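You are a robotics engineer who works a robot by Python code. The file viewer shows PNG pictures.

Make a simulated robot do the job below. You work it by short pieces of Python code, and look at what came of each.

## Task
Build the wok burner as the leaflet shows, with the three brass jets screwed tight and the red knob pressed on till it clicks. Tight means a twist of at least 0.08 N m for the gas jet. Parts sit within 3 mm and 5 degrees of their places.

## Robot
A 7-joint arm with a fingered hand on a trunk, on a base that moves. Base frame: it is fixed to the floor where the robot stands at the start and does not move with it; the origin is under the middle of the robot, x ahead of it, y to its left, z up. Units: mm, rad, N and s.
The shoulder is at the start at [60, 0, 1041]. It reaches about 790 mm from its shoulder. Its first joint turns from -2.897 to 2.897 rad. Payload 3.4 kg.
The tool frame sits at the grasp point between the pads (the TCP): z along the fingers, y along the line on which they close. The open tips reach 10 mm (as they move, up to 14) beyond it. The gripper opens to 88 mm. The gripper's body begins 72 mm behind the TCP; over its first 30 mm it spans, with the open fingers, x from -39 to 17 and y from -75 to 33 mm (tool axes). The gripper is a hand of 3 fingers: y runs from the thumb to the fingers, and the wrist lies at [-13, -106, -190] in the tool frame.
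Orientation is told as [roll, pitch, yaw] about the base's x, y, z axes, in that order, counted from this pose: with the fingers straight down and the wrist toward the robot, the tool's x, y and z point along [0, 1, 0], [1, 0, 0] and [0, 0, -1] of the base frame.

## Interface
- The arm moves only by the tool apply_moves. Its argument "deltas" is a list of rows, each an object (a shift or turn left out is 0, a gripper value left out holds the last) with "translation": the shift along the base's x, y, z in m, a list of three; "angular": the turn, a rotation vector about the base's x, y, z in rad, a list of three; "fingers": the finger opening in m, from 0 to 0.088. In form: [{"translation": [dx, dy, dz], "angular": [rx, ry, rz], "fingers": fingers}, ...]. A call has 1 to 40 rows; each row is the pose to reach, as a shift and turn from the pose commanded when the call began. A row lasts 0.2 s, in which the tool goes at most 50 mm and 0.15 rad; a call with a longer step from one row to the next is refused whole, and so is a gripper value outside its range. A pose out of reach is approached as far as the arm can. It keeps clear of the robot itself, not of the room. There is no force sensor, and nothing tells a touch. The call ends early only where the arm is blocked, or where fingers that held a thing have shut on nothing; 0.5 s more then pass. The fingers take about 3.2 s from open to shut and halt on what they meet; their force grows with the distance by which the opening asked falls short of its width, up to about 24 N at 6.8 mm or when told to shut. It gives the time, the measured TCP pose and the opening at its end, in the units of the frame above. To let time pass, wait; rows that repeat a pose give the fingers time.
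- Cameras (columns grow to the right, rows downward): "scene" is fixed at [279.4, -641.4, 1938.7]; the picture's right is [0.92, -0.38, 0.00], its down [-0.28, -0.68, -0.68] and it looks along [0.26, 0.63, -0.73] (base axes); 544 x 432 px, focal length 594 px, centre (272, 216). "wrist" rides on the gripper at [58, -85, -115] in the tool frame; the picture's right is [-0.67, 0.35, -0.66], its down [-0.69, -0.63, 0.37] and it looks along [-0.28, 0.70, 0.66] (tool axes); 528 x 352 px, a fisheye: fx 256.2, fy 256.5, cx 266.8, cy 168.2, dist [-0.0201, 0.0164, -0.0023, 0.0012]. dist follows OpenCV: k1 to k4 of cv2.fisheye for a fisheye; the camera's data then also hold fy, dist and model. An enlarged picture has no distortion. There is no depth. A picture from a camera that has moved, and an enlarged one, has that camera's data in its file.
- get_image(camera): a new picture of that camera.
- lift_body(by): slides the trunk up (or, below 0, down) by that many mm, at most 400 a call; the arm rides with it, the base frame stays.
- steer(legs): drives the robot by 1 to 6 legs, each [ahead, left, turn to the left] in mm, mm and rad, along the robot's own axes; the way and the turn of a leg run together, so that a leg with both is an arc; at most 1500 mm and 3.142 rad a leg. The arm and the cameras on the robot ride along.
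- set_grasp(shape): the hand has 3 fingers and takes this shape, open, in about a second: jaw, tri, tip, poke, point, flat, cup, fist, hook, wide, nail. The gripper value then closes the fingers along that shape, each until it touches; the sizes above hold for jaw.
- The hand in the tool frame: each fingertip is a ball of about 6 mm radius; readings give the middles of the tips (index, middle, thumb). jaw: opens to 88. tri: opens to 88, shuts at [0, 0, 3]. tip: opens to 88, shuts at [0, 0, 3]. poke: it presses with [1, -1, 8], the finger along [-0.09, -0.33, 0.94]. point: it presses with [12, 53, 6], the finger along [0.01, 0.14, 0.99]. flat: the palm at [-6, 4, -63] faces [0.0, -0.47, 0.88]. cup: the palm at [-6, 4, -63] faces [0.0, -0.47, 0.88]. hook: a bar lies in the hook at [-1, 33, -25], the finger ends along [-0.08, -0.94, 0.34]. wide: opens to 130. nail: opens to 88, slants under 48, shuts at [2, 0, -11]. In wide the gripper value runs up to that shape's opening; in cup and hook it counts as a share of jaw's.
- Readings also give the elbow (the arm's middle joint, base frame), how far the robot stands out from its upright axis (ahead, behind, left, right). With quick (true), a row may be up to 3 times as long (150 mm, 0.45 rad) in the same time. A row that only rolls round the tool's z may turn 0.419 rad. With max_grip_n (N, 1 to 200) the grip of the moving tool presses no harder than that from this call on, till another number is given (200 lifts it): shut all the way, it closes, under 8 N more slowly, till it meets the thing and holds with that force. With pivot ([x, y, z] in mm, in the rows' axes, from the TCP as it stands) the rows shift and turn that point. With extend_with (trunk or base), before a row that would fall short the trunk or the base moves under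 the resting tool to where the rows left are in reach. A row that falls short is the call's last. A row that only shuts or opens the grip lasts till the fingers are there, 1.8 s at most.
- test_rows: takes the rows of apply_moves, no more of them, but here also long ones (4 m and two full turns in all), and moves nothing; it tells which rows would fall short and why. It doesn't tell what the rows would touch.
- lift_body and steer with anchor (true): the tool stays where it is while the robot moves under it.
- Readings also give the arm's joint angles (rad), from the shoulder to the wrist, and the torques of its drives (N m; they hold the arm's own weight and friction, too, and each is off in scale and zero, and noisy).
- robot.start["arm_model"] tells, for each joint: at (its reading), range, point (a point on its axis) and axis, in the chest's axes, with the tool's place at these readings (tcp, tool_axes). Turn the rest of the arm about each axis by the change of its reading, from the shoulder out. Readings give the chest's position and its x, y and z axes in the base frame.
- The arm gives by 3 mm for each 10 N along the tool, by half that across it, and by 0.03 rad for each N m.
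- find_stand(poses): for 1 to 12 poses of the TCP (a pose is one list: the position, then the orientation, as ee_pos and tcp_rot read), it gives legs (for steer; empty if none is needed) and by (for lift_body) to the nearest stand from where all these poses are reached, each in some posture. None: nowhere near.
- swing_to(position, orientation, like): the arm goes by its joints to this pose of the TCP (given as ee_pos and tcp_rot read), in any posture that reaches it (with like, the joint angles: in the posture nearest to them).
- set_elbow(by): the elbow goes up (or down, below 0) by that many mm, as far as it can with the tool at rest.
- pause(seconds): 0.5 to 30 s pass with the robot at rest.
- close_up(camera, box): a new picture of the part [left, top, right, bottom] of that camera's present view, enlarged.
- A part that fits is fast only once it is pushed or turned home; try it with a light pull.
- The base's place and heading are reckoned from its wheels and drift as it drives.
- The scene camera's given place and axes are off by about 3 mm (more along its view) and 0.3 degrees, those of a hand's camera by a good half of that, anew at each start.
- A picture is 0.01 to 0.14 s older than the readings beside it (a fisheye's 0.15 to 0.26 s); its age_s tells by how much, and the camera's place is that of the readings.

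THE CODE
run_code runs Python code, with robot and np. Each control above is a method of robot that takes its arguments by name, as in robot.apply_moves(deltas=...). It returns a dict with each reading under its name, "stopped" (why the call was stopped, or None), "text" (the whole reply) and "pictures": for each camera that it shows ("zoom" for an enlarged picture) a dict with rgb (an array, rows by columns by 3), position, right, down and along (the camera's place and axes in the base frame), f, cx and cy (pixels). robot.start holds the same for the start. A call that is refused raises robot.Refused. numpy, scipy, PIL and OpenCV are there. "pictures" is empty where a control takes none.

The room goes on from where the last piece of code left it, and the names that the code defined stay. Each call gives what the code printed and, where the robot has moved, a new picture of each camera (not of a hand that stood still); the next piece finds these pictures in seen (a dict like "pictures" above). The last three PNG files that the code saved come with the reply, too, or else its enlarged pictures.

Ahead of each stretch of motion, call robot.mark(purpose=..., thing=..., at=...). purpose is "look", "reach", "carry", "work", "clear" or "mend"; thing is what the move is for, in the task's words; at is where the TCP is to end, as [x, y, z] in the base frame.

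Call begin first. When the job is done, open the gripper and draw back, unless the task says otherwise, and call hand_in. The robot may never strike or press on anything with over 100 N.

Request:
begin()

```text
The code runs in /workdir/runs/start0.
time_s: 0.0
ee_pos: [221.2, 337.4, 1095.2]
tcp_rot: [-0.002, -0.001, -0.001]
gripper_width: 87.4
shape: jaw
fingertips: [[4.6, 49.8, 1.8], [-8.6, 49.8, 2.9], [-0.1, -50.0, 1.2]]
joint angles: [-0.803, -0.08, 0.564, 1.803, -0.611, 1.312, 1.501]
joint torques: [-0.22, -4.73, -0.27, -4.74, -0.48, -0.09, 0.04]
elbow: [54.7, 20.4, 1301.1]
trunk travel left (down, up): [-514.0, 76.0]
robot x, y, heading: [-0.6, 1.9, 0.003]
stands out: [285.0, 245.0, 415.0, 236.0]
chest position: [-1.1, 0.8, 1040.6]
chest axes: [[1.0, 0.0, 0.0008], [0.0, 1.0, -0.001], [-0.0008, 0.001, 1.0]]
at 0 s; pictures: scene, wrist
```

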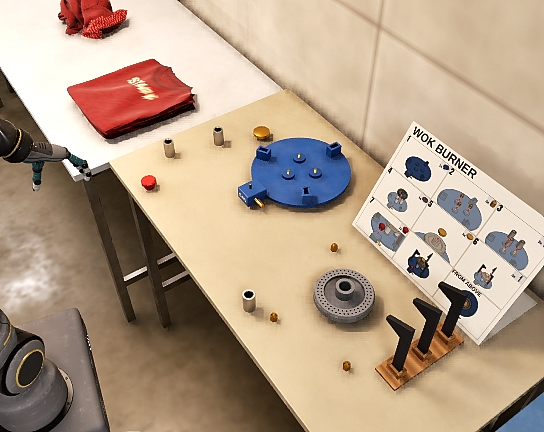

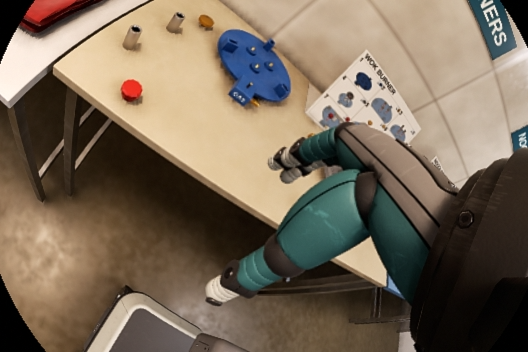

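```python
from PIL import Image
import json
print(robot.start.keys())
print(robot.start['text'])
print(robot.start['arm_model'])
def save(p,name):
    Image.fromarray(p['rgb']).save(name)
def cu(cam,box,name):
    r=robot.close_up(camera=cam,box=box)
    p=r['pictures']['zoom']; save(p,name); return p
p=cu('scene',[345,115,544,345],'a.png')
print({k:(v if k!='rgb' else v.shape) for k,v in p.items()})
p=cu('scene',[225,115,365,225],'b.png')
p=cu('scene',[230,225,480,400],'c.png')
```

```text
dict_keys(['stopped', 'text', 'time_s', 'ee_pos', 'tcp_rot', 'gripper_width', 'shape', 'fingertips', 'joint angles', 'joint torques', 'elbow', 'trunk travel left (down, up)', 'robot x, y, heading', 'stands out', 'chest position', 'chest axes', 'pictures', 'arm_model'])
time_s: 0.0
ee_pos: [221.2, 337.4, 1095.2]
tcp_rot: [-0.002, -0.001, -0.001]
gripper_width: 87.4
shape: jaw
fingertips: [[4.6, 49.8, 1.8], [-8.6, 49.8, 2.9], [-0.1, -50.0, 1.2]]
joint angles: [-0.803, -0.08, 0.564, 1.803, -0.611, 1.312, 1.501]
joint torques: [-0.22, -4.73, -0.27, -4.74, -0.48, -0.09, 0.04]
elbow: [54.7, 20.4, 1301.1]
trunk travel left (down, up): [-514.0, 76.0]
robot x, y, heading: [-0.6, 1.9, 0.003]
stands out: [285.0, 245.0, 415.0, 236.0]
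chest position: [-1.1, 0.8, 1040.6]
chest axes: [[1.0, 0.0, 0.0008], [0.0, 1.0, -0.001], [-0.0008, 0.001, 1.0]]
{'at': [-0.80338, -0.07994, 0.56409, 1.80205, -0.61087, 1.31301, 1.50081], 'range': [[-2.86234, 2.86234], [-1.46608, 2.05949], [-2.56563, 2.56563], [0.03491, 2.56563], [-2.86234, 2.86234], [-2.00713, 2.00713], [-3.00197, 3.00197]], 'point': [[60.7, -0.9, -153.2], [60.9, -1.0, 0.3], [56.6, -5.6, 78.2], [53.5, 17.2, 262.2], [73.8, 118.9, 279.8], [117.6, 322.7, 245.6], [159.7, 322.7, 189.7]], 'axis': [[-0.0008, 0.001, -1.0], [-0.7197, 0.6942, 0.0013], [-0.0546, -0.0584, 0.9968], [-0.9783, 0.2031, -0.0417], [0.2072, 0.9648, -0.1621], [-0.7972, 0.0704, -0.5996], [0.6012, 0.001, -0.7991]], 'slides': [False, False, False, False, False, False, False], 'tcp': [223.3, 335.6, 55.7], 'tool_axes': [[-0.0002, 1.0, 0.001], [1.0, 0.0002, -0.0008], [-0.0008, 0.001, -1.0]]}
{'position': array([ 279.4, -641.4, 1938.7]), 'right': array([ 0.9242, -0.3819,  0.    ]), 'down': array([-0.2795, -0.6762, -0.6817]), 'along': array([ 0.2604,  0.63  , -0.7317]), 'f': 1114.7, 'cx': 33.1, 'cy': 189.7, 'age_s': 0.026, 'rgb': (432, 544, 3)}
at 0 s; pictures: a.png, b.png, c.png
```

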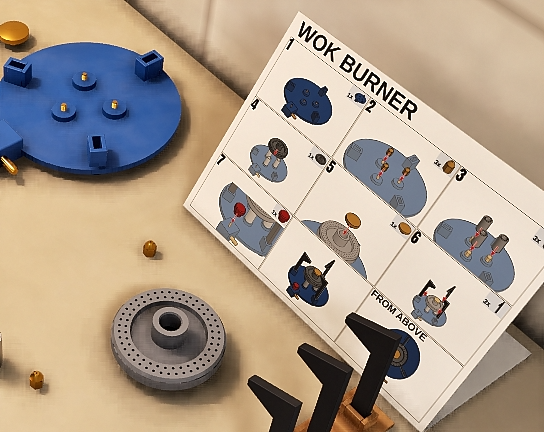

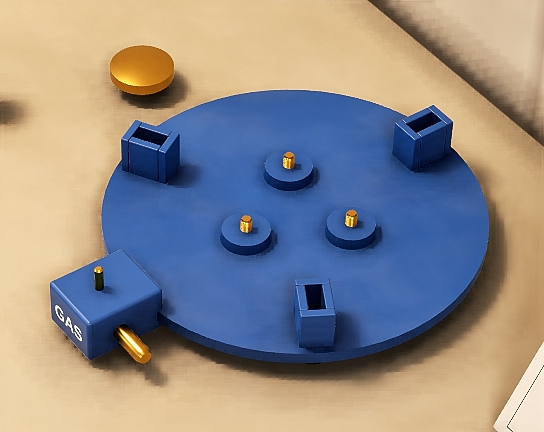

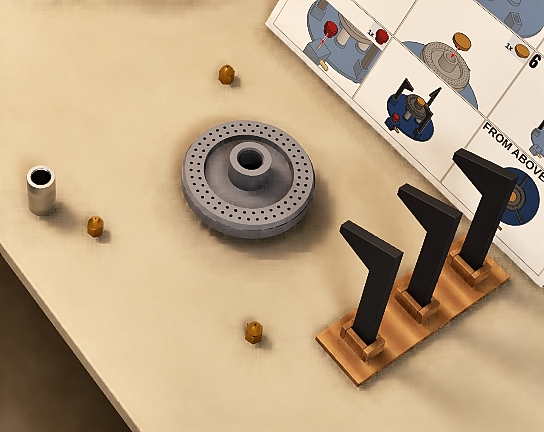

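```python
def big(p,name,s=2):
    im=Image.fromarray(p['rgb']); im=im.resize((im.width*s,im.height*s),Image.LANCZOS); im.save(name)
def cu(cam,box,name,s=2):
    r=robot.close_up(camera=cam,box=box)
    p=r['pictures']['zoom']; big(p,name,s); return p
p=cu('scene',[420,160,500,235],'a.png')
p=cu('scene',[465,200,544,290],'b.png')
p=cu('scene',[365,165,440,240],'c.png')
```

```text
at 0 s; pictures: a.png, b.png, c.png
```

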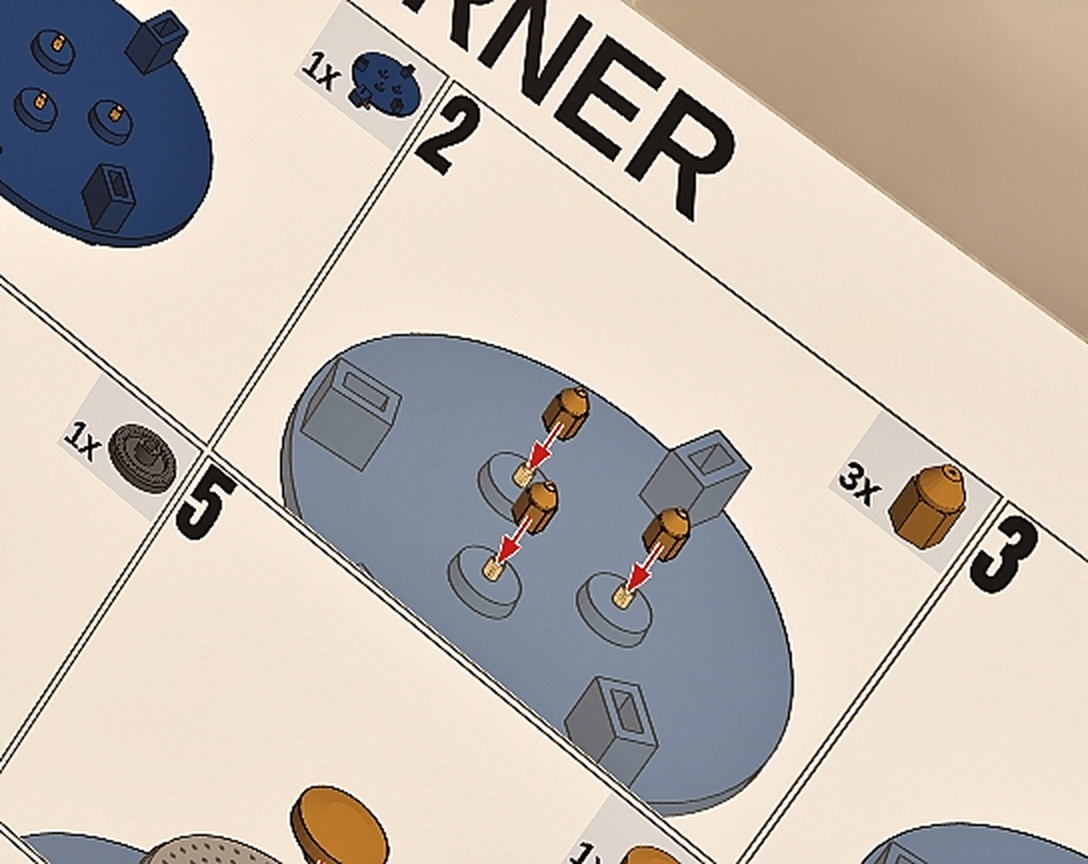

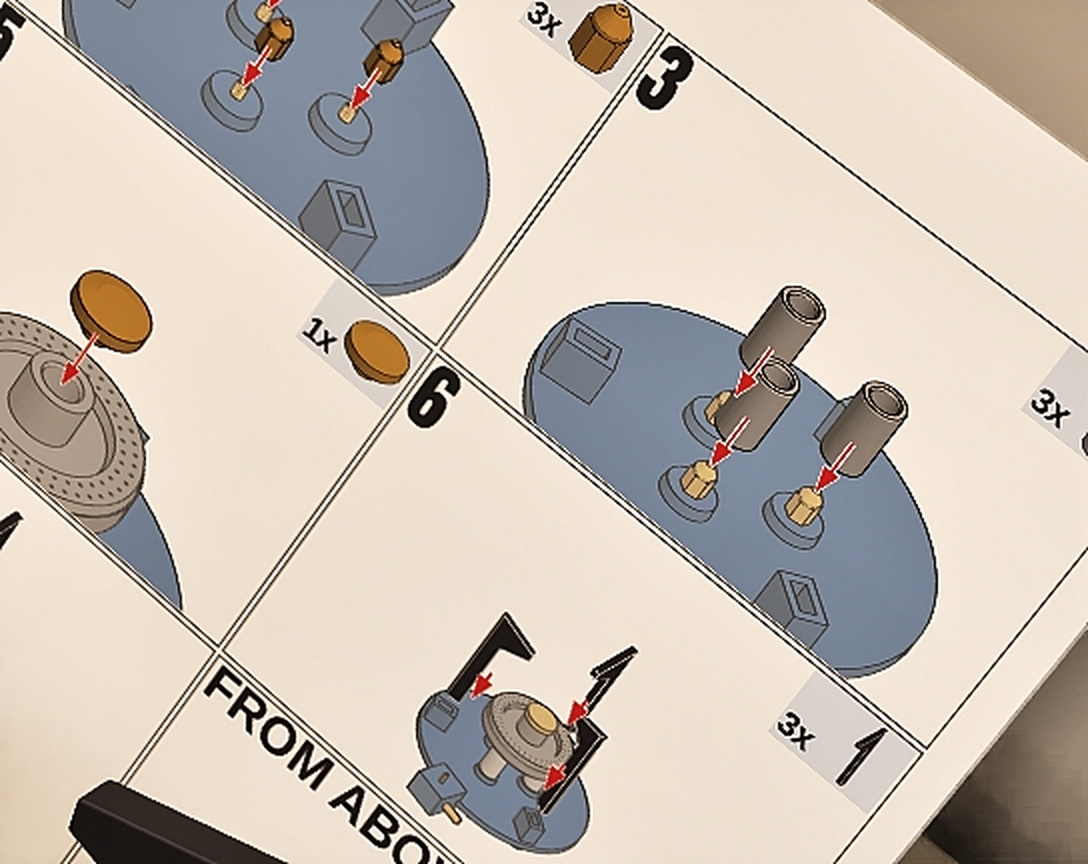

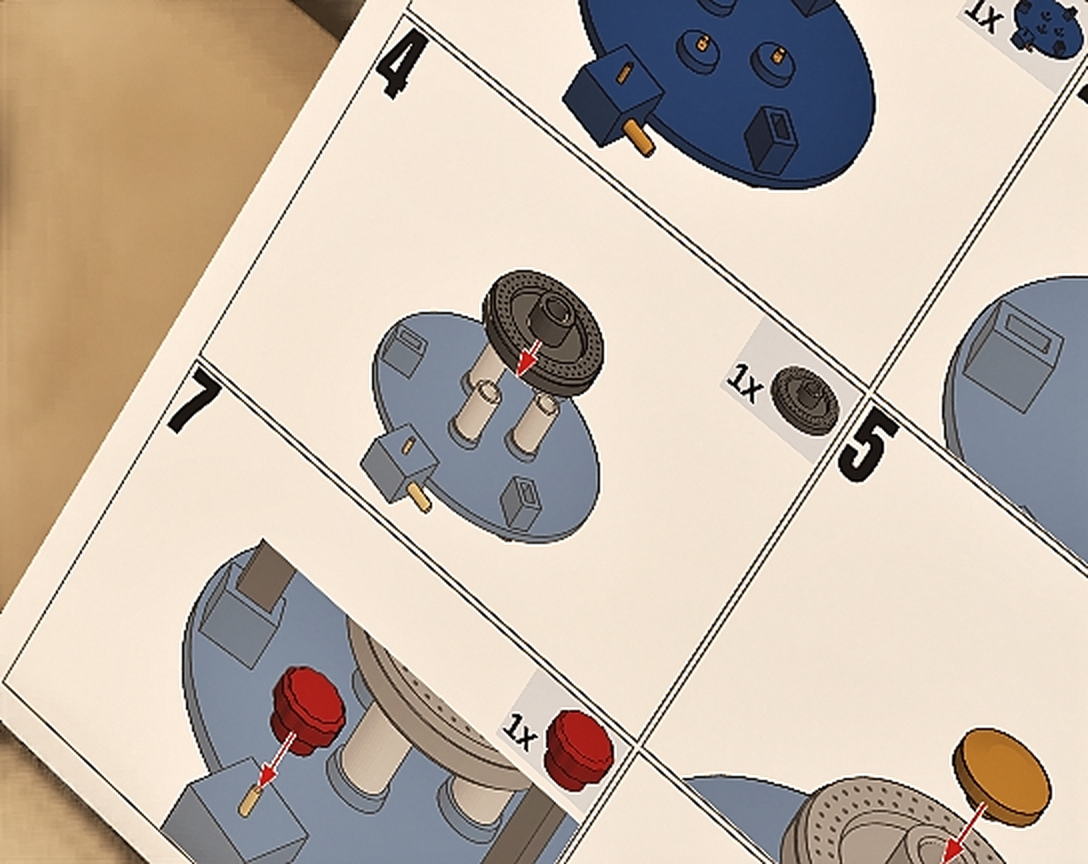

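```python
p=cu('scene',[395,210,475,290],'a.png')
p=cu('scene',[440,240,530,330],'b.png')
p=cu('scene',[355,195,425,265],'c.png')
```

```text
at 0 s; pictures: a.png, b.png, c.png
```

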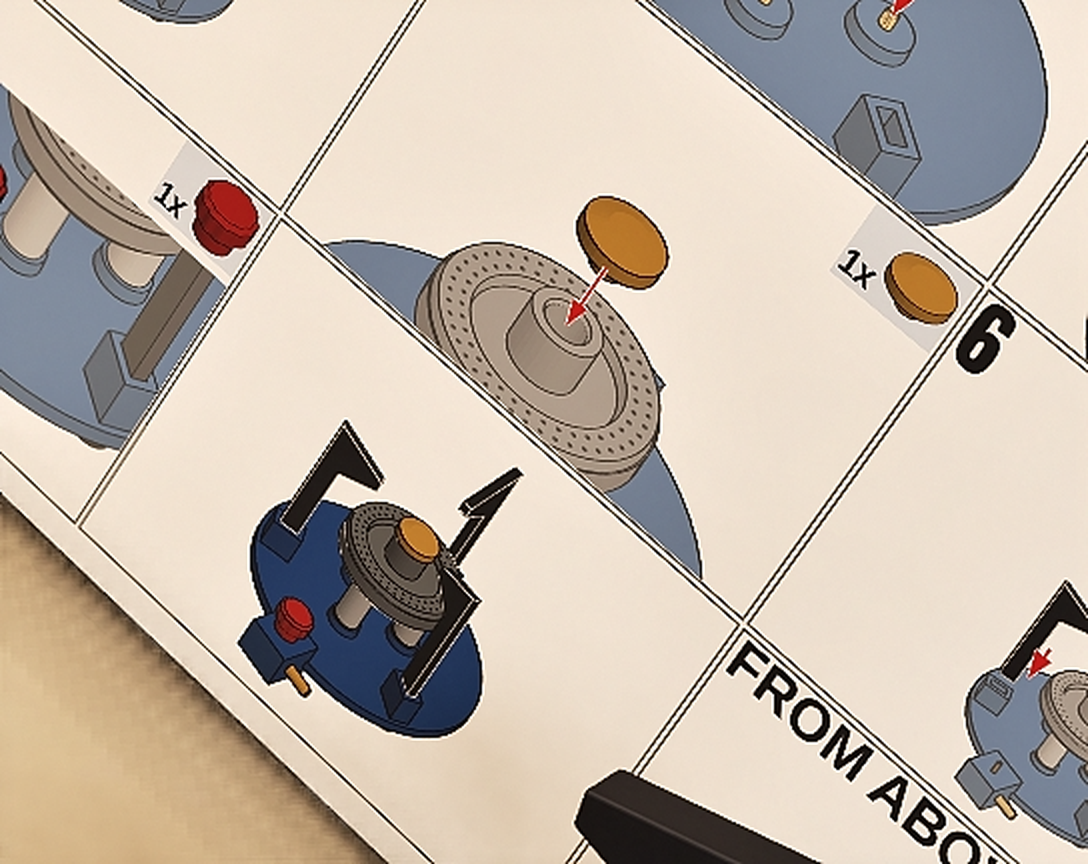

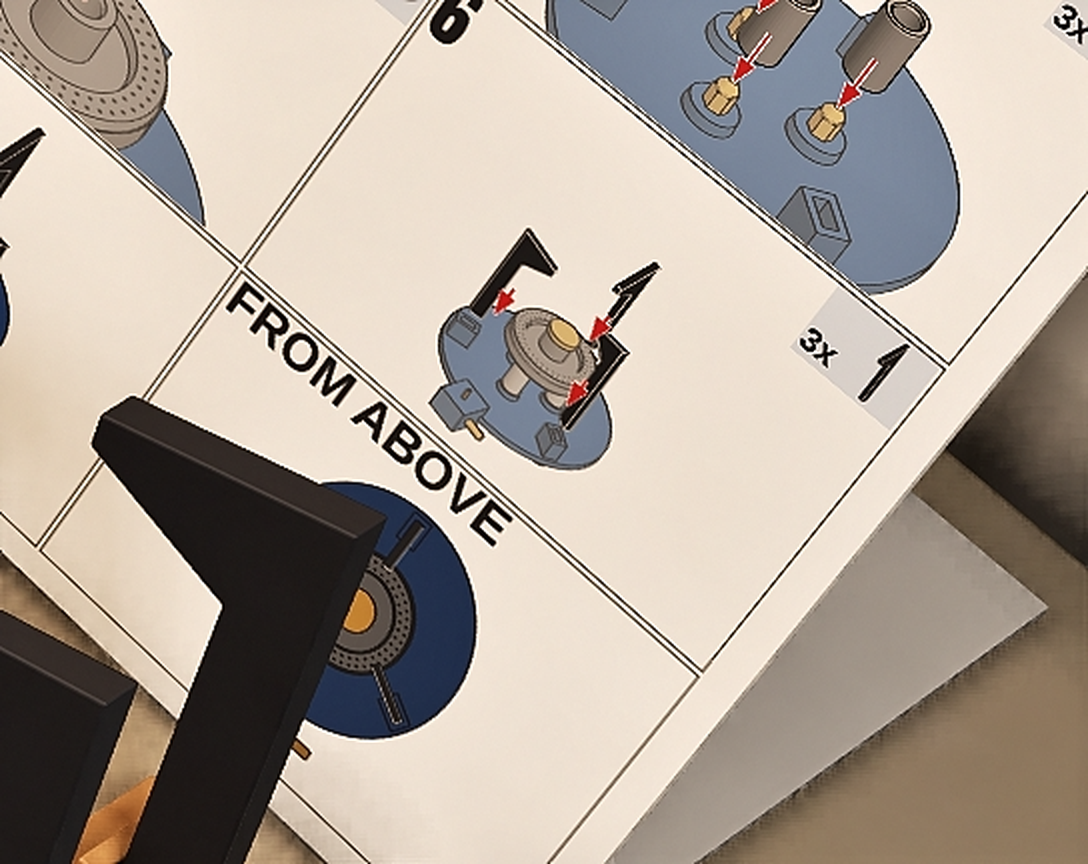

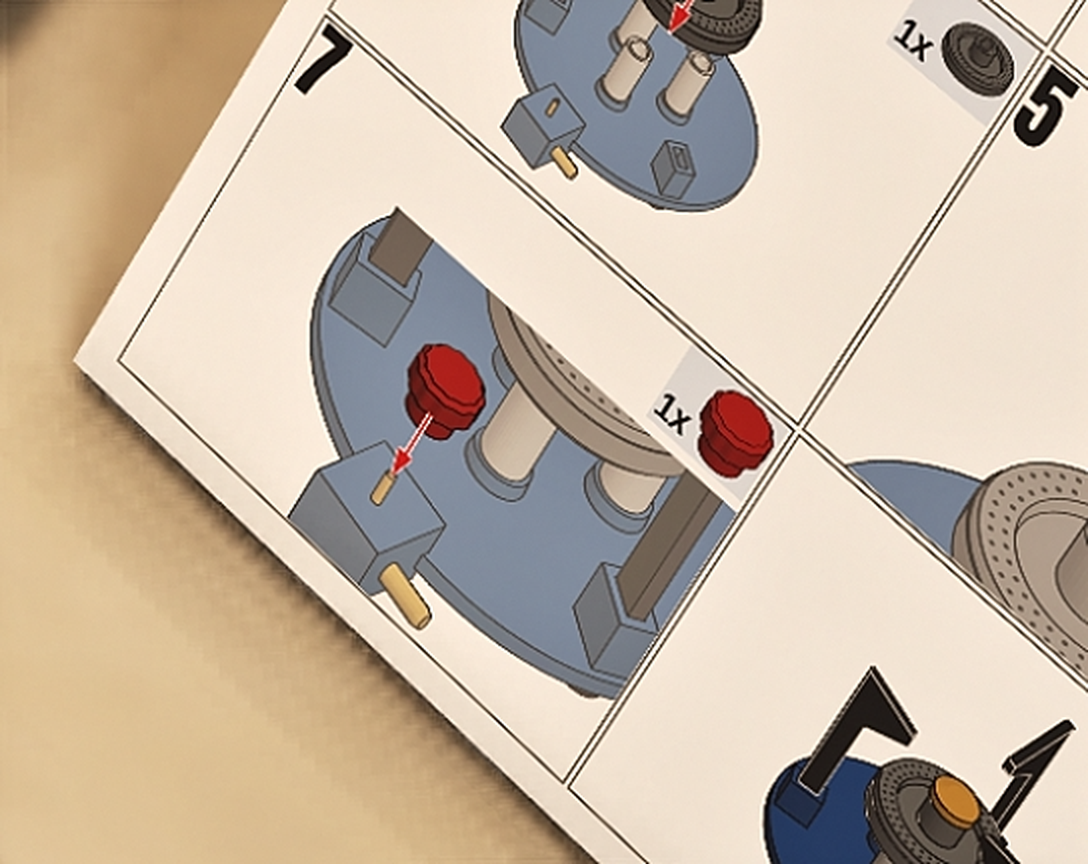

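```python
P={}
P['s_base']=cu('scene',[255,135,345,207],'a.png')
P['w_base']=cu('wrist',[205,25,305,110],'b.png')
P['w_left']=cu('wrist',[110,0,230,110],'c.png')
for k in P: print({kk:(v if kk!='rgb' else v.shape) for kk,v in P[k].items()})
w=robot.get_image(camera='wrist')['pictures']['wrist']; print({kk:(v if kk!='rgb' else v.shape) for kk,v in w.items()})
```

```text
{'position': array([ 279.4, -641.4, 1938.7]), 'right': array([ 0.9242, -0.3819,  0.    ]), 'down': array([-0.2795, -0.6762, -0.6817]), 'along': array([ 0.2604,  0.63  , -0.7317]), 'f': 3560.7, 'cx': 104.0, 'cy': 486.0, 'age_s': 0.026, 'rgb': (432, 544, 3)}
{'position': array([ 137.2,  395.2, 1210.2]), 'right': array([ 0.3475, -0.6699,  0.6562]), 'down': array([-0.6299, -0.6851, -0.3658]), 'along': array([ 0.6946, -0.2862, -0.6601]), 'f': 1180.5, 'cx': 327.7, 'cy': 780.1, 'age_s': 0.194, 'rgb': (528, 528, 3)}
{'position': array([ 137.2,  395.2, 1210.2]), 'right': array([ 0.3475, -0.6699,  0.6562]), 'down': array([-0.6299, -0.6851, -0.3658]), 'along': array([ 0.6946, -0.2862, -0.6601]), 'f': 737.1, 'cx': 636.6, 'cy': 690.7, 'age_s': 0.194, 'rgb': (528, 528, 3)}
{'position': array([ 137.2,  395.2, 1210.2]), 'right': array([ 0.3475, -0.6699,  0.6562]), 'down': array([-0.6299, -0.6851, -0.3658]), 'along': array([ 0.6946, -0.2862, -0.6601]), 'f': 256.2, 'cx': 266.8, 'cy': 168.2, 'fy': 256.5, 'dist': array([-0.0201,  0.0164, -0.0023,  0.0012]), 'model': 'fisheye', 'age_s': 0.194, 'rgb': (352, 528, 3)}
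at 0 s; pictures: a.png, b.png, c.png
```

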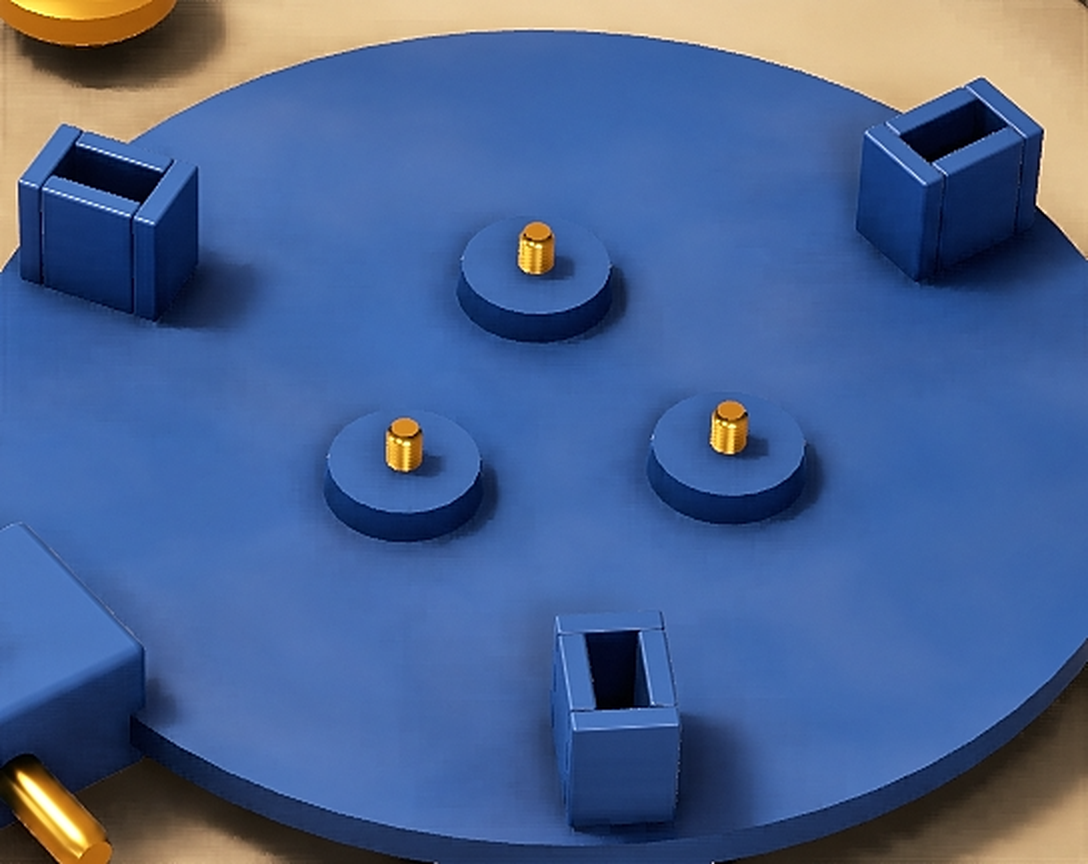

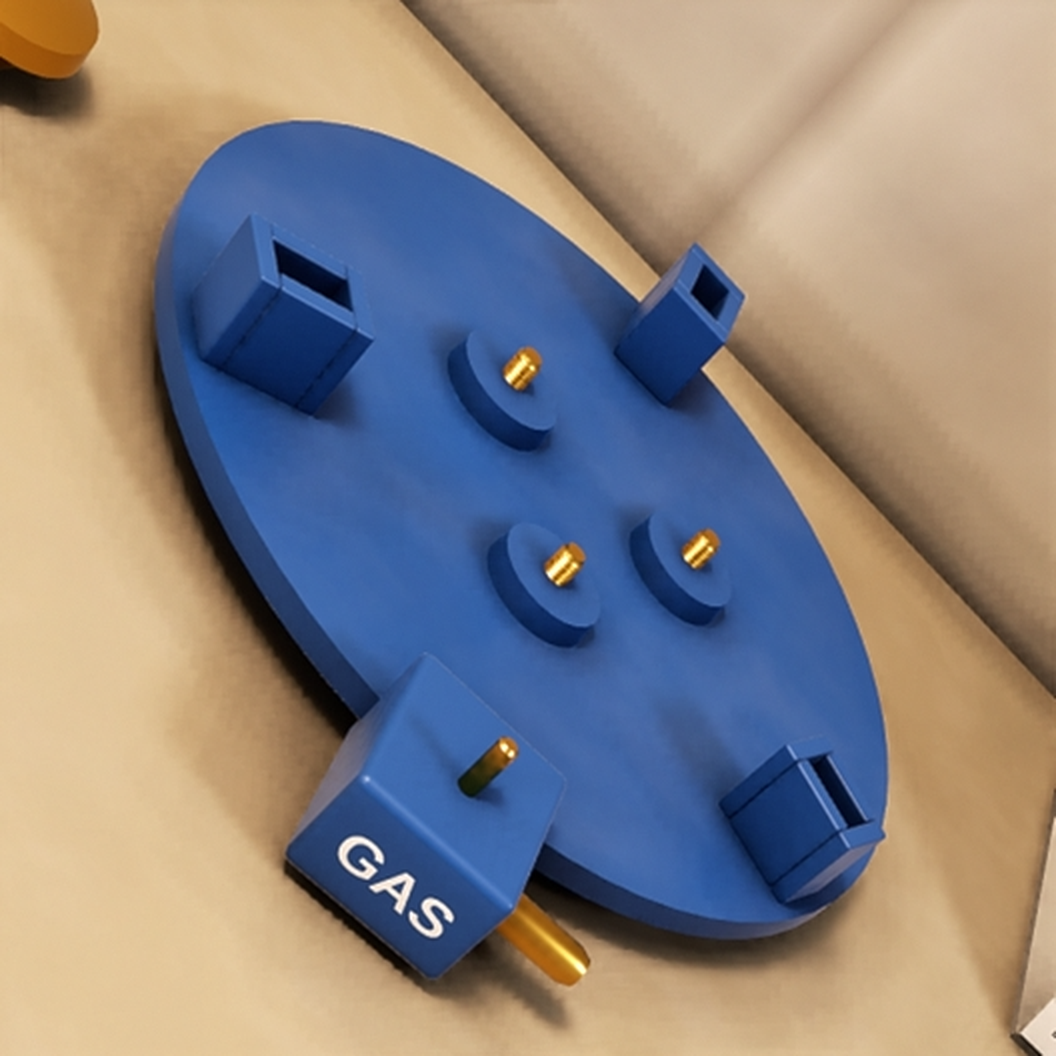

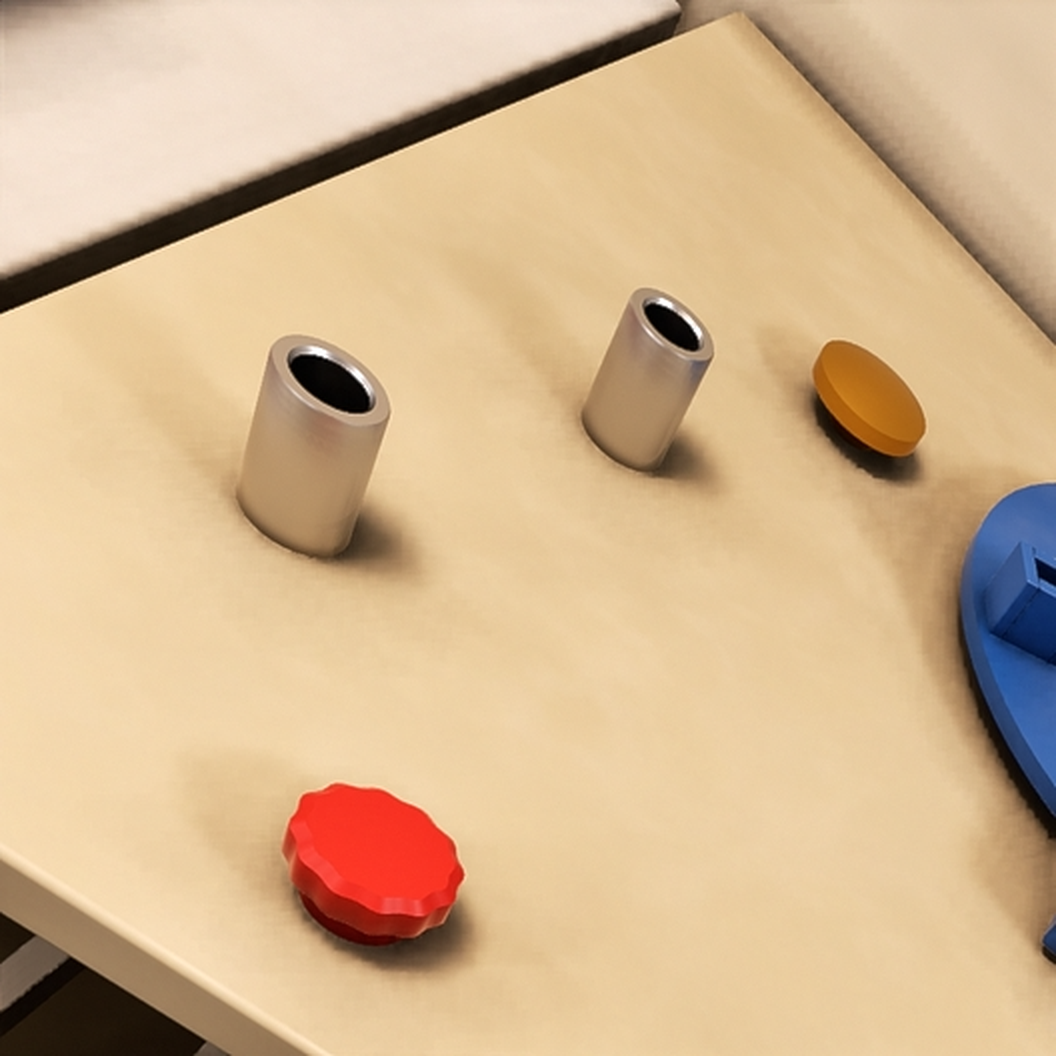

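```python
np.set_printoptions(precision=2,suppress=True,linewidth=160)
def ray(p,u,v,s=2):
    u=u/s;v=v/s
    d=np.array(p['along'])+np.array(p['right'])*(u-p['cx'])/p['f']+np.array(p['down'])*(v-p['cy'])/p['f']
    return np.array(p['position'],float),d/np.linalg.norm(d)
def tri(*rs):
    A=np.zeros((3,3));b=np.zeros(3)
    for o,d in rs:
        M=np.eye(3)-np.outer(d,d);A+=M;b+=M@o
    x=np.linalg.solve(A,b)
    return x,[np.linalg.norm(np.cross(x-o,d)) for o,d in rs]
def onz(r,z):
    o,d=r; return o+d*(z-o[2])/d[2]
def proj(p,X,s=2):
    d=np.array(X,float)-p['position']
    z=d@p['along']
    return np.stack([(p['cx']+p['f']*(d@p['right'])/z)*s,(p['cy']+p['f']*(d@p['down'])/z)*s],-1)
sb,wb=P['s_base'],P['w_base']
for n,a,b in [('A',(537,232),(531,357)),('B',(405,428),(574,553)),('C',(730,411),(711,538)),
   ('sockL far corner',(65,125),(254,213)),('sockR',(983,78),(695,243))]:
    print(n,tri(ray(sb,*a),ray(wb,*b)))
P['s_left']=cu('scene',[135,115,235,195],'a.png')
P['s_j12']=cu('scene',[230,275,300,330],'b.png')
P['s_head']=cu('scene',[300,235,390,330],'c.png')
```

```text
A (array([816.85, 463.42, 866.01]), [np.float64(2.3680299083382743), np.float64(2.3680299083384173)])
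B (array([763.14, 415.53, 865.63]), [np.float64(2.075083039381152), np.float64(2.0750830393811794)])
C (array([831.8 , 392.62, 865.96]), [np.float64(2.17386551752956), np.float64(2.1738655175294026)])
sockL far corner (array([726.3 , 525.65, 878.75]), [np.float64(1.996234214399879), np.float64(1.9962342143999425)])
sockR (array([927.61, 460.33, 878.08]), [np.float64(2.5771087151054375), np.float64(2.577108715105305)])
at 0 s; pictures: a.png, b.png, c.png
```

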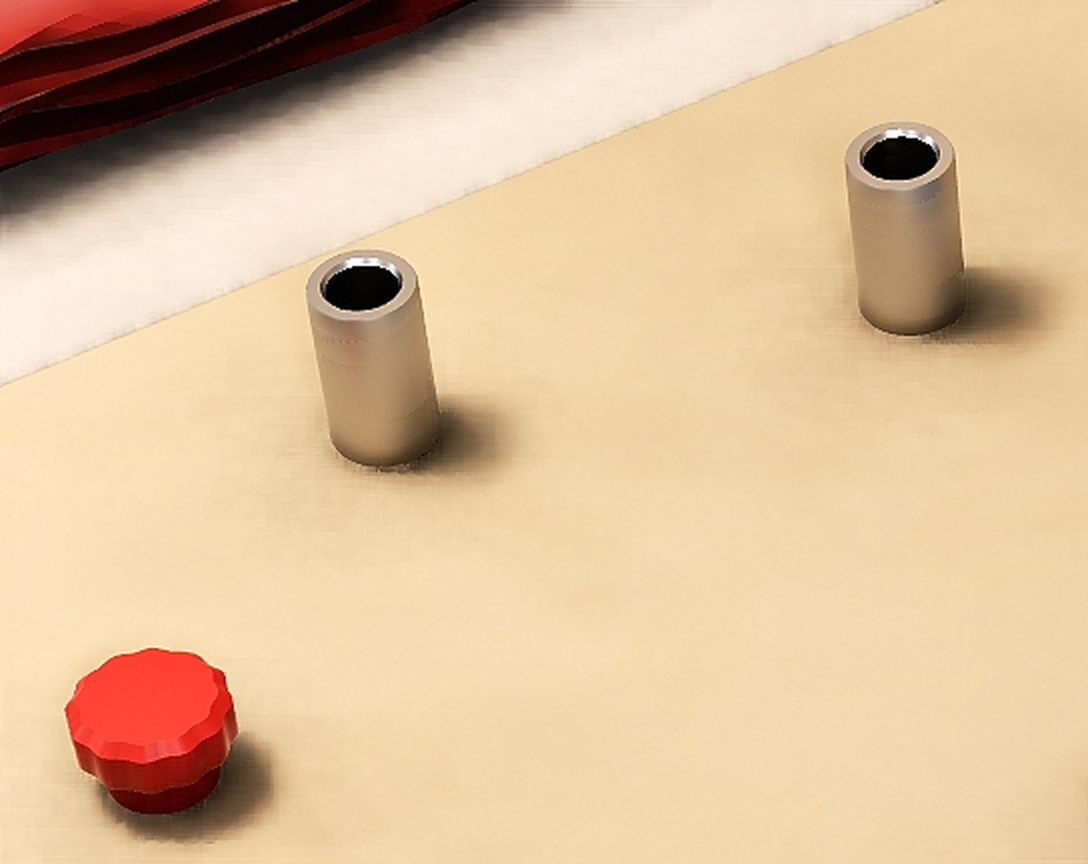

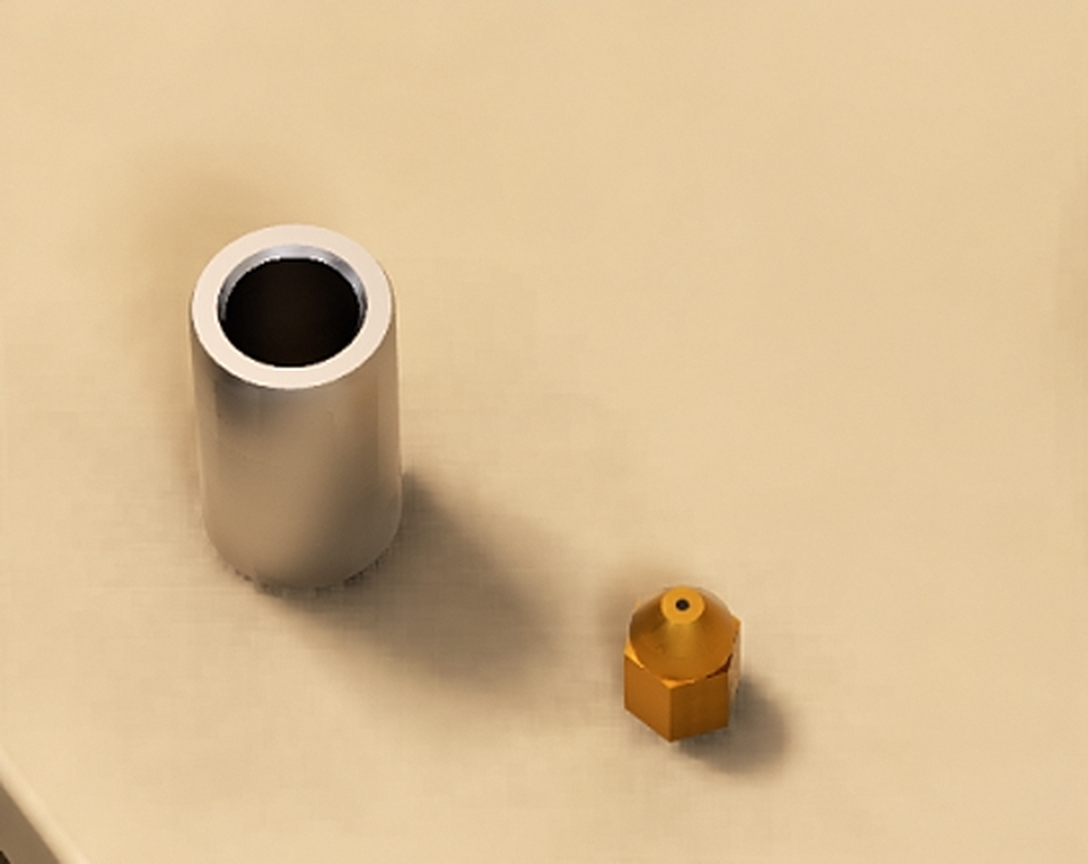

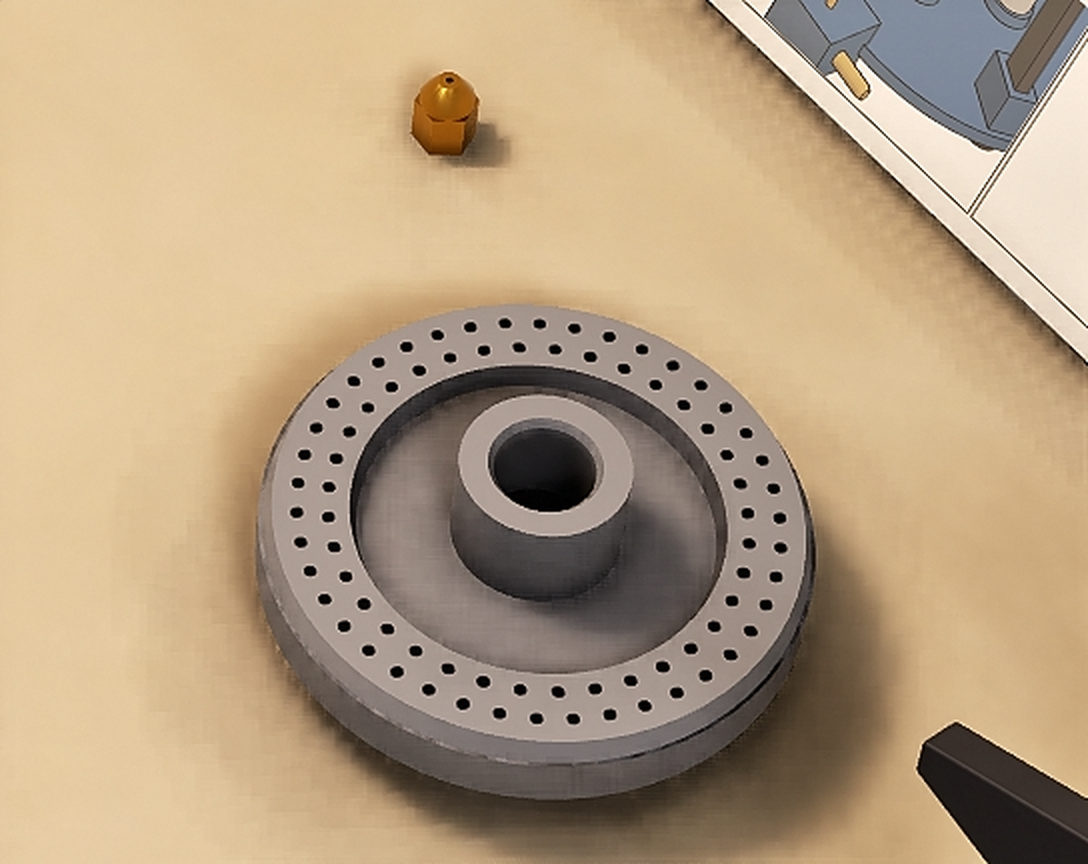

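```python
sl,wl=P['s_left'],P['w_left']
for n,a,b in [('T1 top',(363,285),(330,380)),('T2 top',(901,156),(672,324)),('knob top',(150,698),(376,846)),('T1 bot',(385,430),(295,510)),('T2 bot',(911,301),(622,436))]:
    print(n,tri(ray(sl,*a),ray(wl,*b)))
P['s_sup']=cu('scene',[365,275,480,395],'a.png')
P['s_j3']=cu('scene',[320,345,375,390],'b.png')
P['s_valve']=cu('scene',[225,165,285,215],'c.png')
```

```text
T1 top (array([498.58, 639.78, 878.07]), [np.float64(1.6016386070411213), np.float64(1.601638607041301)])
T2 top (array([642.91, 636.95, 877.24]), [np.float64(2.0598194255035214), np.float64(2.059819425503586)])
knob top (array([412.79, 538.83, 853.04]), [np.float64(1.1394243740832728), np.float64(1.1394243740831593)])
T1 bot (array([497.98, 638.38, 831.65]), [np.float64(0.6631117109915287), np.float64(0.6631117109914905)])
T2 bot (array([641.87, 635.74, 829.86]), [np.float64(1.6976960633447544), np.float64(1.6976960633447011)])
at 0 s; pictures: a.png, b.png, c.png
```

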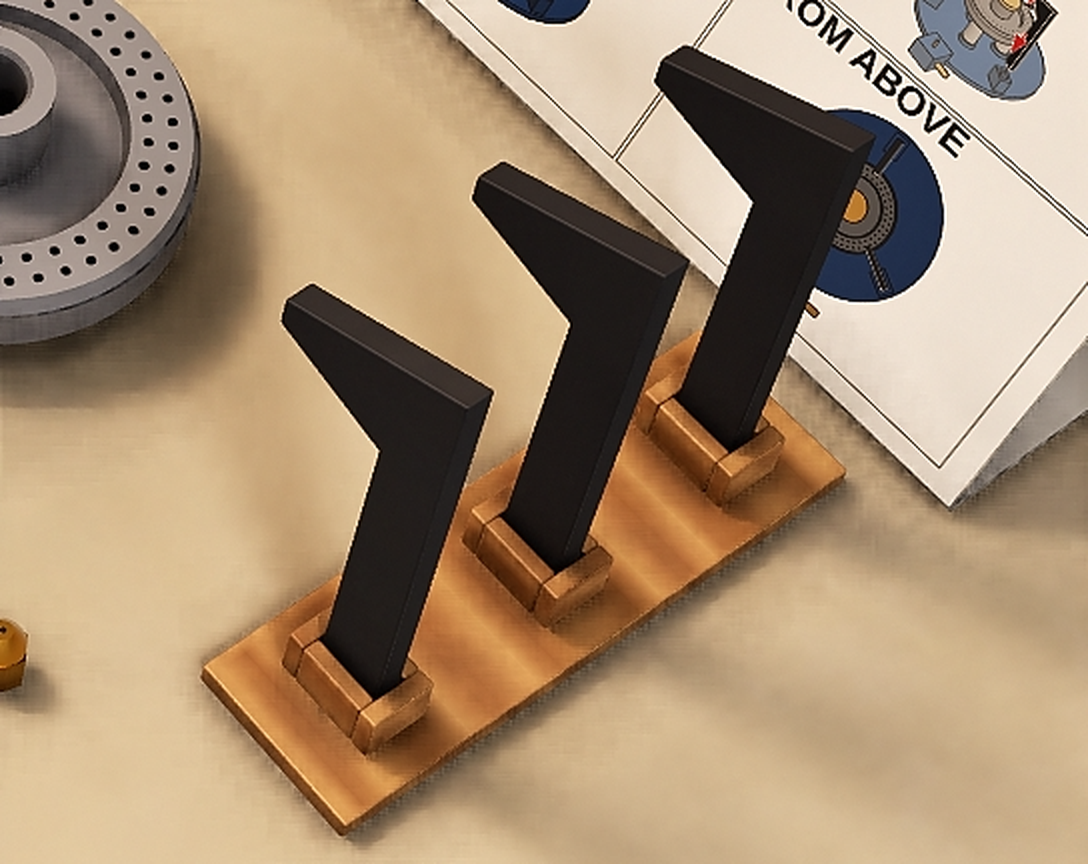

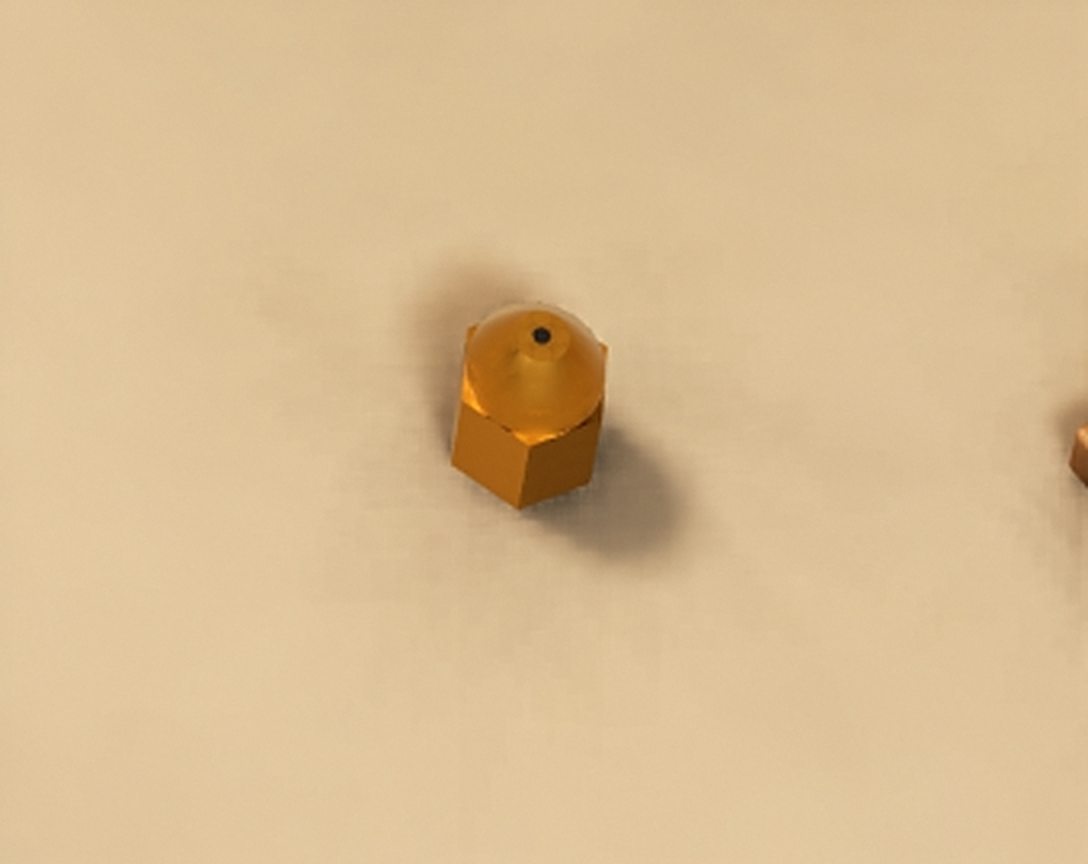

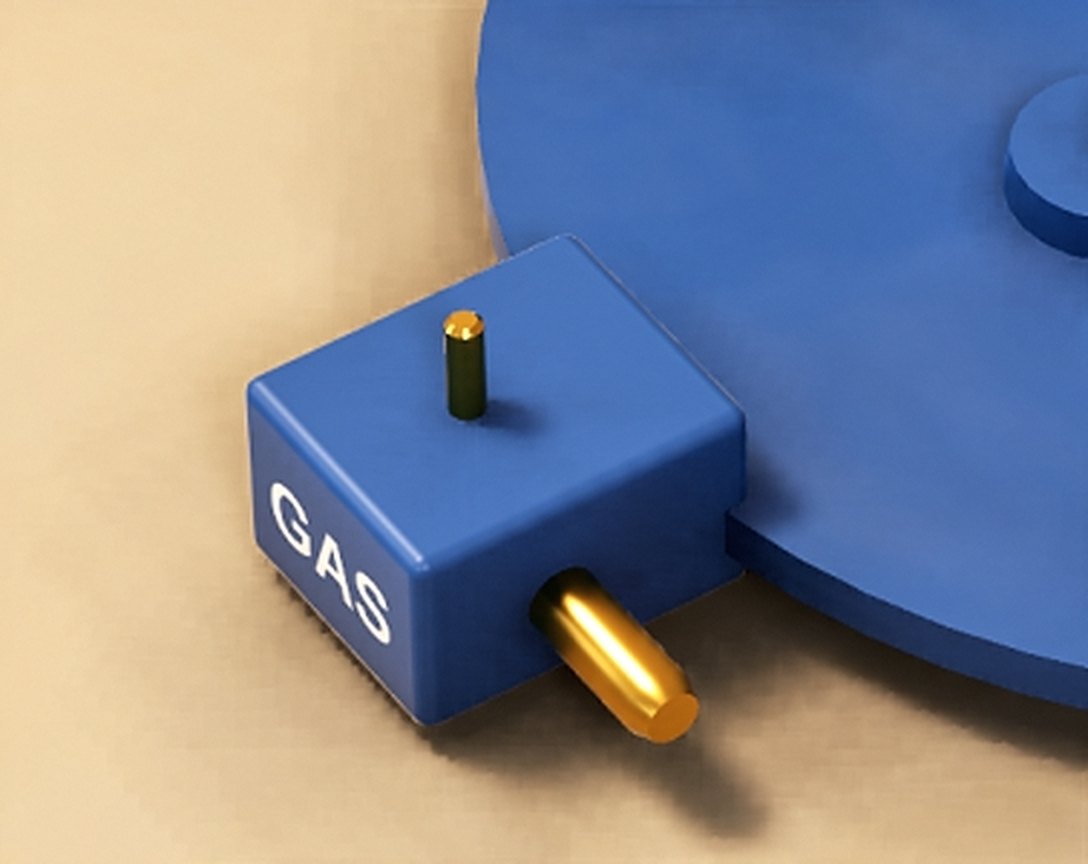

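```python
ZT=828
sv=P['s_valve']
print('spindle top',tri(ray(sv,464,321),ray(wb,508,746)))
print('spindle base',tri(ray(sv,468,408),ray(wb,472,786)))
print('valve corner top',tri(ray(sv,420,566),ray(wb,514,906)),tri(ray(sv,254,385),ray(wb,366,779)))
print('valve corner bot',tri(ray(sv,425,727),ray(wb,433,981)),tri(ray(sv,256,549),ray(wb,286,853)))
s0=robot.start['pictures']['scene']
for n,uv in [('edge',(110,161)),('edge2',(305,431)),('far',(288,90)),('leaflet l',(352,225)),('leaflet r',(479,345))]:
    print(n,onz(ray(s0,*uv,s=1),ZT))
j=P['s_j12']
print('J1 corners',[onz(ray(j,*uv),ZT) for uv in [(625,708),(671,742),(728,726),(739,680)]])
for z in (ZT+18,ZT+20,ZT+22): print(onz(ray(j,682,605),z))
for z in (ZT+10,ZT+12,ZT+14): print(onz(ray(j,671,687),z))
print('T3',onz(ray(j,293,306),ZT+50),onz(ray(j,192,306),ZT+50),onz(ray(j,394,306),ZT+50),onz(ray(j,222,310),ZT+50),onz(ray(j,363,310),ZT+50))
j=P['s_j3']
print('J3 corners',[onz(ray(j,*uv),ZT) for uv in [(452,464),(520,509),(590,481)]],onz(ray(j,542,336),ZT+20))
j=P['s_head']
print('J2',onz(ray(j,449,79),ZT+20))
print('head',[onz(ray(j,*uv),ZT+25) for uv in [(272,510),(805,535),(539,523)]],[onz(ray(j,*uv),ZT+45) for uv in [(458,462),(634,468),(546,465)]])
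j=P['s_sup']
print('rack',[onz(ray(j,*uv),ZT) for uv in [(203,680),(343,836),(845,478)]])
for z in (940,950,960):print('sup',[onz(ray(j,*uv),z) for uv in [(286,299),(311,283),(494,391),(470,409)]])
print([onz(ray(j,*uv),ZT+20) for uv in [(323,640),(376,699),(400,680)]])
print('cap',onz(ray(s0,261.5,132,s=1),ZT+20))
print('sockets',[onz(ray(sb,*uv),878) for uv in [(108,173),(951,127),(617,669)]])
print('plate',[onz(ray(sb,*uv),848) for uv in [(540,30),(600,845)]])
print('boss',[onz(ray(sb,*uv),856) for uv in [(328,462),(481,462),(386,460),(422,460)]])
```

```text
spindle top (array([646.06, 391.46, 883.15]), [np.float64(1.6275026156125776), np.float64(1.6275026156126222)])
spindle base (array([645.89, 390.21, 867.22]), [np.float64(0.9912854468539404), np.float64(0.9912854468539062)])
valve corner top (array([627.84, 363.34, 865.53]), [np.float64(1.1809728521993903), np.float64(1.1809728521994194)]) (array([618.47, 408.58, 865.12]), [np.float64(1.3904793072075436), np.float64(1.3904793072077724)])
valve corner bot (array([627.33, 362.85, 831.97]), [np.float64(1.2176598801079916), np.float64(1.2176598801081568)]) (array([617.8 , 409.12, 831.7 ]), [np.float64(0.21013673419962173), np.float64(0.2101367341994964)])
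edge [335.95 682.59 828.  ]
edge2 [ 518.34 -228.51  828.  ]
far [931.57 802.88 828.  ]
leaflet l [849.3 209.2 828. ]
leaflet r [ 938.33 -199.8   828.  ]
J1 corners [array([551.4 ,  26.96, 828.  ]), array([555.26,  19.28, 828.  ]), array([563.71,  18.65, 828.  ]), array([568.11,  25.1 , 828.  ])]
[560.84  28.78 846.  ]
[560.33  27.56 848.  ]
[559.81  26.33 850.  ]
[556.24  21.68 838.  ]
[555.73  20.48 840.  ]
[555.23  19.27 842.  ]
T3 [521.33  75.73 878.  ] [508.27  81.13 878.  ] [534.4   70.34 878.  ] [511.91  78.89 878.  ] [530.14  71.36 878.  ]
J3 corners [array([ 644.53, -139.7 ,  828.  ]), array([ 648.83, -147.23,  828.  ]), array([ 657.3 , -147.15,  828.  ])] [ 653.66 -138.99  848.  ]
J2 [771.95 156.01 848.  ]
head [array([667.21,  44.47, 853.  ]), array([784.68, -12.17, 853.  ]), array([726.1 ,  15.92, 853.  ])] [array([707.97,  27.49, 873.  ]), array([746.69,   9.55, 873.  ]), array([727.34,  18.51, 873.  ])]
rack [array([ 706.03, -165.81,  828.  ]), array([ 718.55, -222.79,  828.  ]), array([ 914.61, -180.54,  828.  ])]
sup [array([ 741.07, -120.74,  940.  ]), array([ 750.1 , -118.82,  940.  ]), array([ 778.37, -168.03,  940.  ]), array([ 769.36, -170.41,  940.  ])]
sup [array([ 736.45, -125.96,  950.  ]), array([ 745.39, -124.05,  950.  ]), array([ 773.38, -172.77,  950.  ]), array([ 764.45, -175.13,  950.  ])]
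sup [array([ 731.83, -131.17,  960.  ]), array([ 740.67, -129.28,  960.  ]), array([ 768.38, -177.51,  960.  ]), array([ 759.55, -179.84,  960.  ])]
[array([ 735.88, -176.38,  848.  ]), array([ 740.26, -198.04,  848.  ]), array([ 749.53, -195.52,  848.  ])]
cap [766.37 616.27 848.  ]
sockets [array([730.71, 509.98, 878.  ]), array([915.01, 451.21, 878.  ]), array([770.54, 319.89, 878.  ])]
plate [array([858.23, 551.51, 848.  ]), array([758.79, 299.98, 848.  ])]
boss [array([748.69, 424.04, 856.  ]), array([780.17, 411.03, 856.  ]), array([760.88, 419.7 , 856.  ]), array([768.29, 416.64, 856.  ])]
at 0 s; pictures: none, as the robot has not moved
```

```python
P['s_rob']=cu('scene',[0,230,255,432],'a.png')
big(w,'b.png')
P['s_hand']=cu('scene',[0,110,110,200],'c.png')
print(robot.find_stand(poses=[[804,424,880,0,0,0.2],[560,26,840,0,0,0],[653,-139,840,0,0,-0.5],[772,156,840,0,0,0]]))
print(robot.find_stand(poses=[[830,424,880,0,0,y] for y in (-1.2,-0.6,0,0.6,1.2,1.8)]))
```

```text
{'stopped': None, 'text': 'legs: [[225.0, 225.0, 0.0], [0.0, 0.0, 0.262]]\nby: 0.0', 'legs': [[225.0, 225.0, 0.0], [0.0, 0.0, 0.262]], 'by': 0.0, 'pictures': {}}
{'stopped': None, 'text': 'legs: [[450.0, 225.0, 0.0], [0.0, 0.0, 0.262]]\nby: -200.0', 'legs': [[450.0, 225.0, 0.0], [0.0, 0.0, 0.262]], 'by': -200.0, 'pictures': {}}
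at 0 s; pictures: scene, wrist, a.png, b.png, c.png
```

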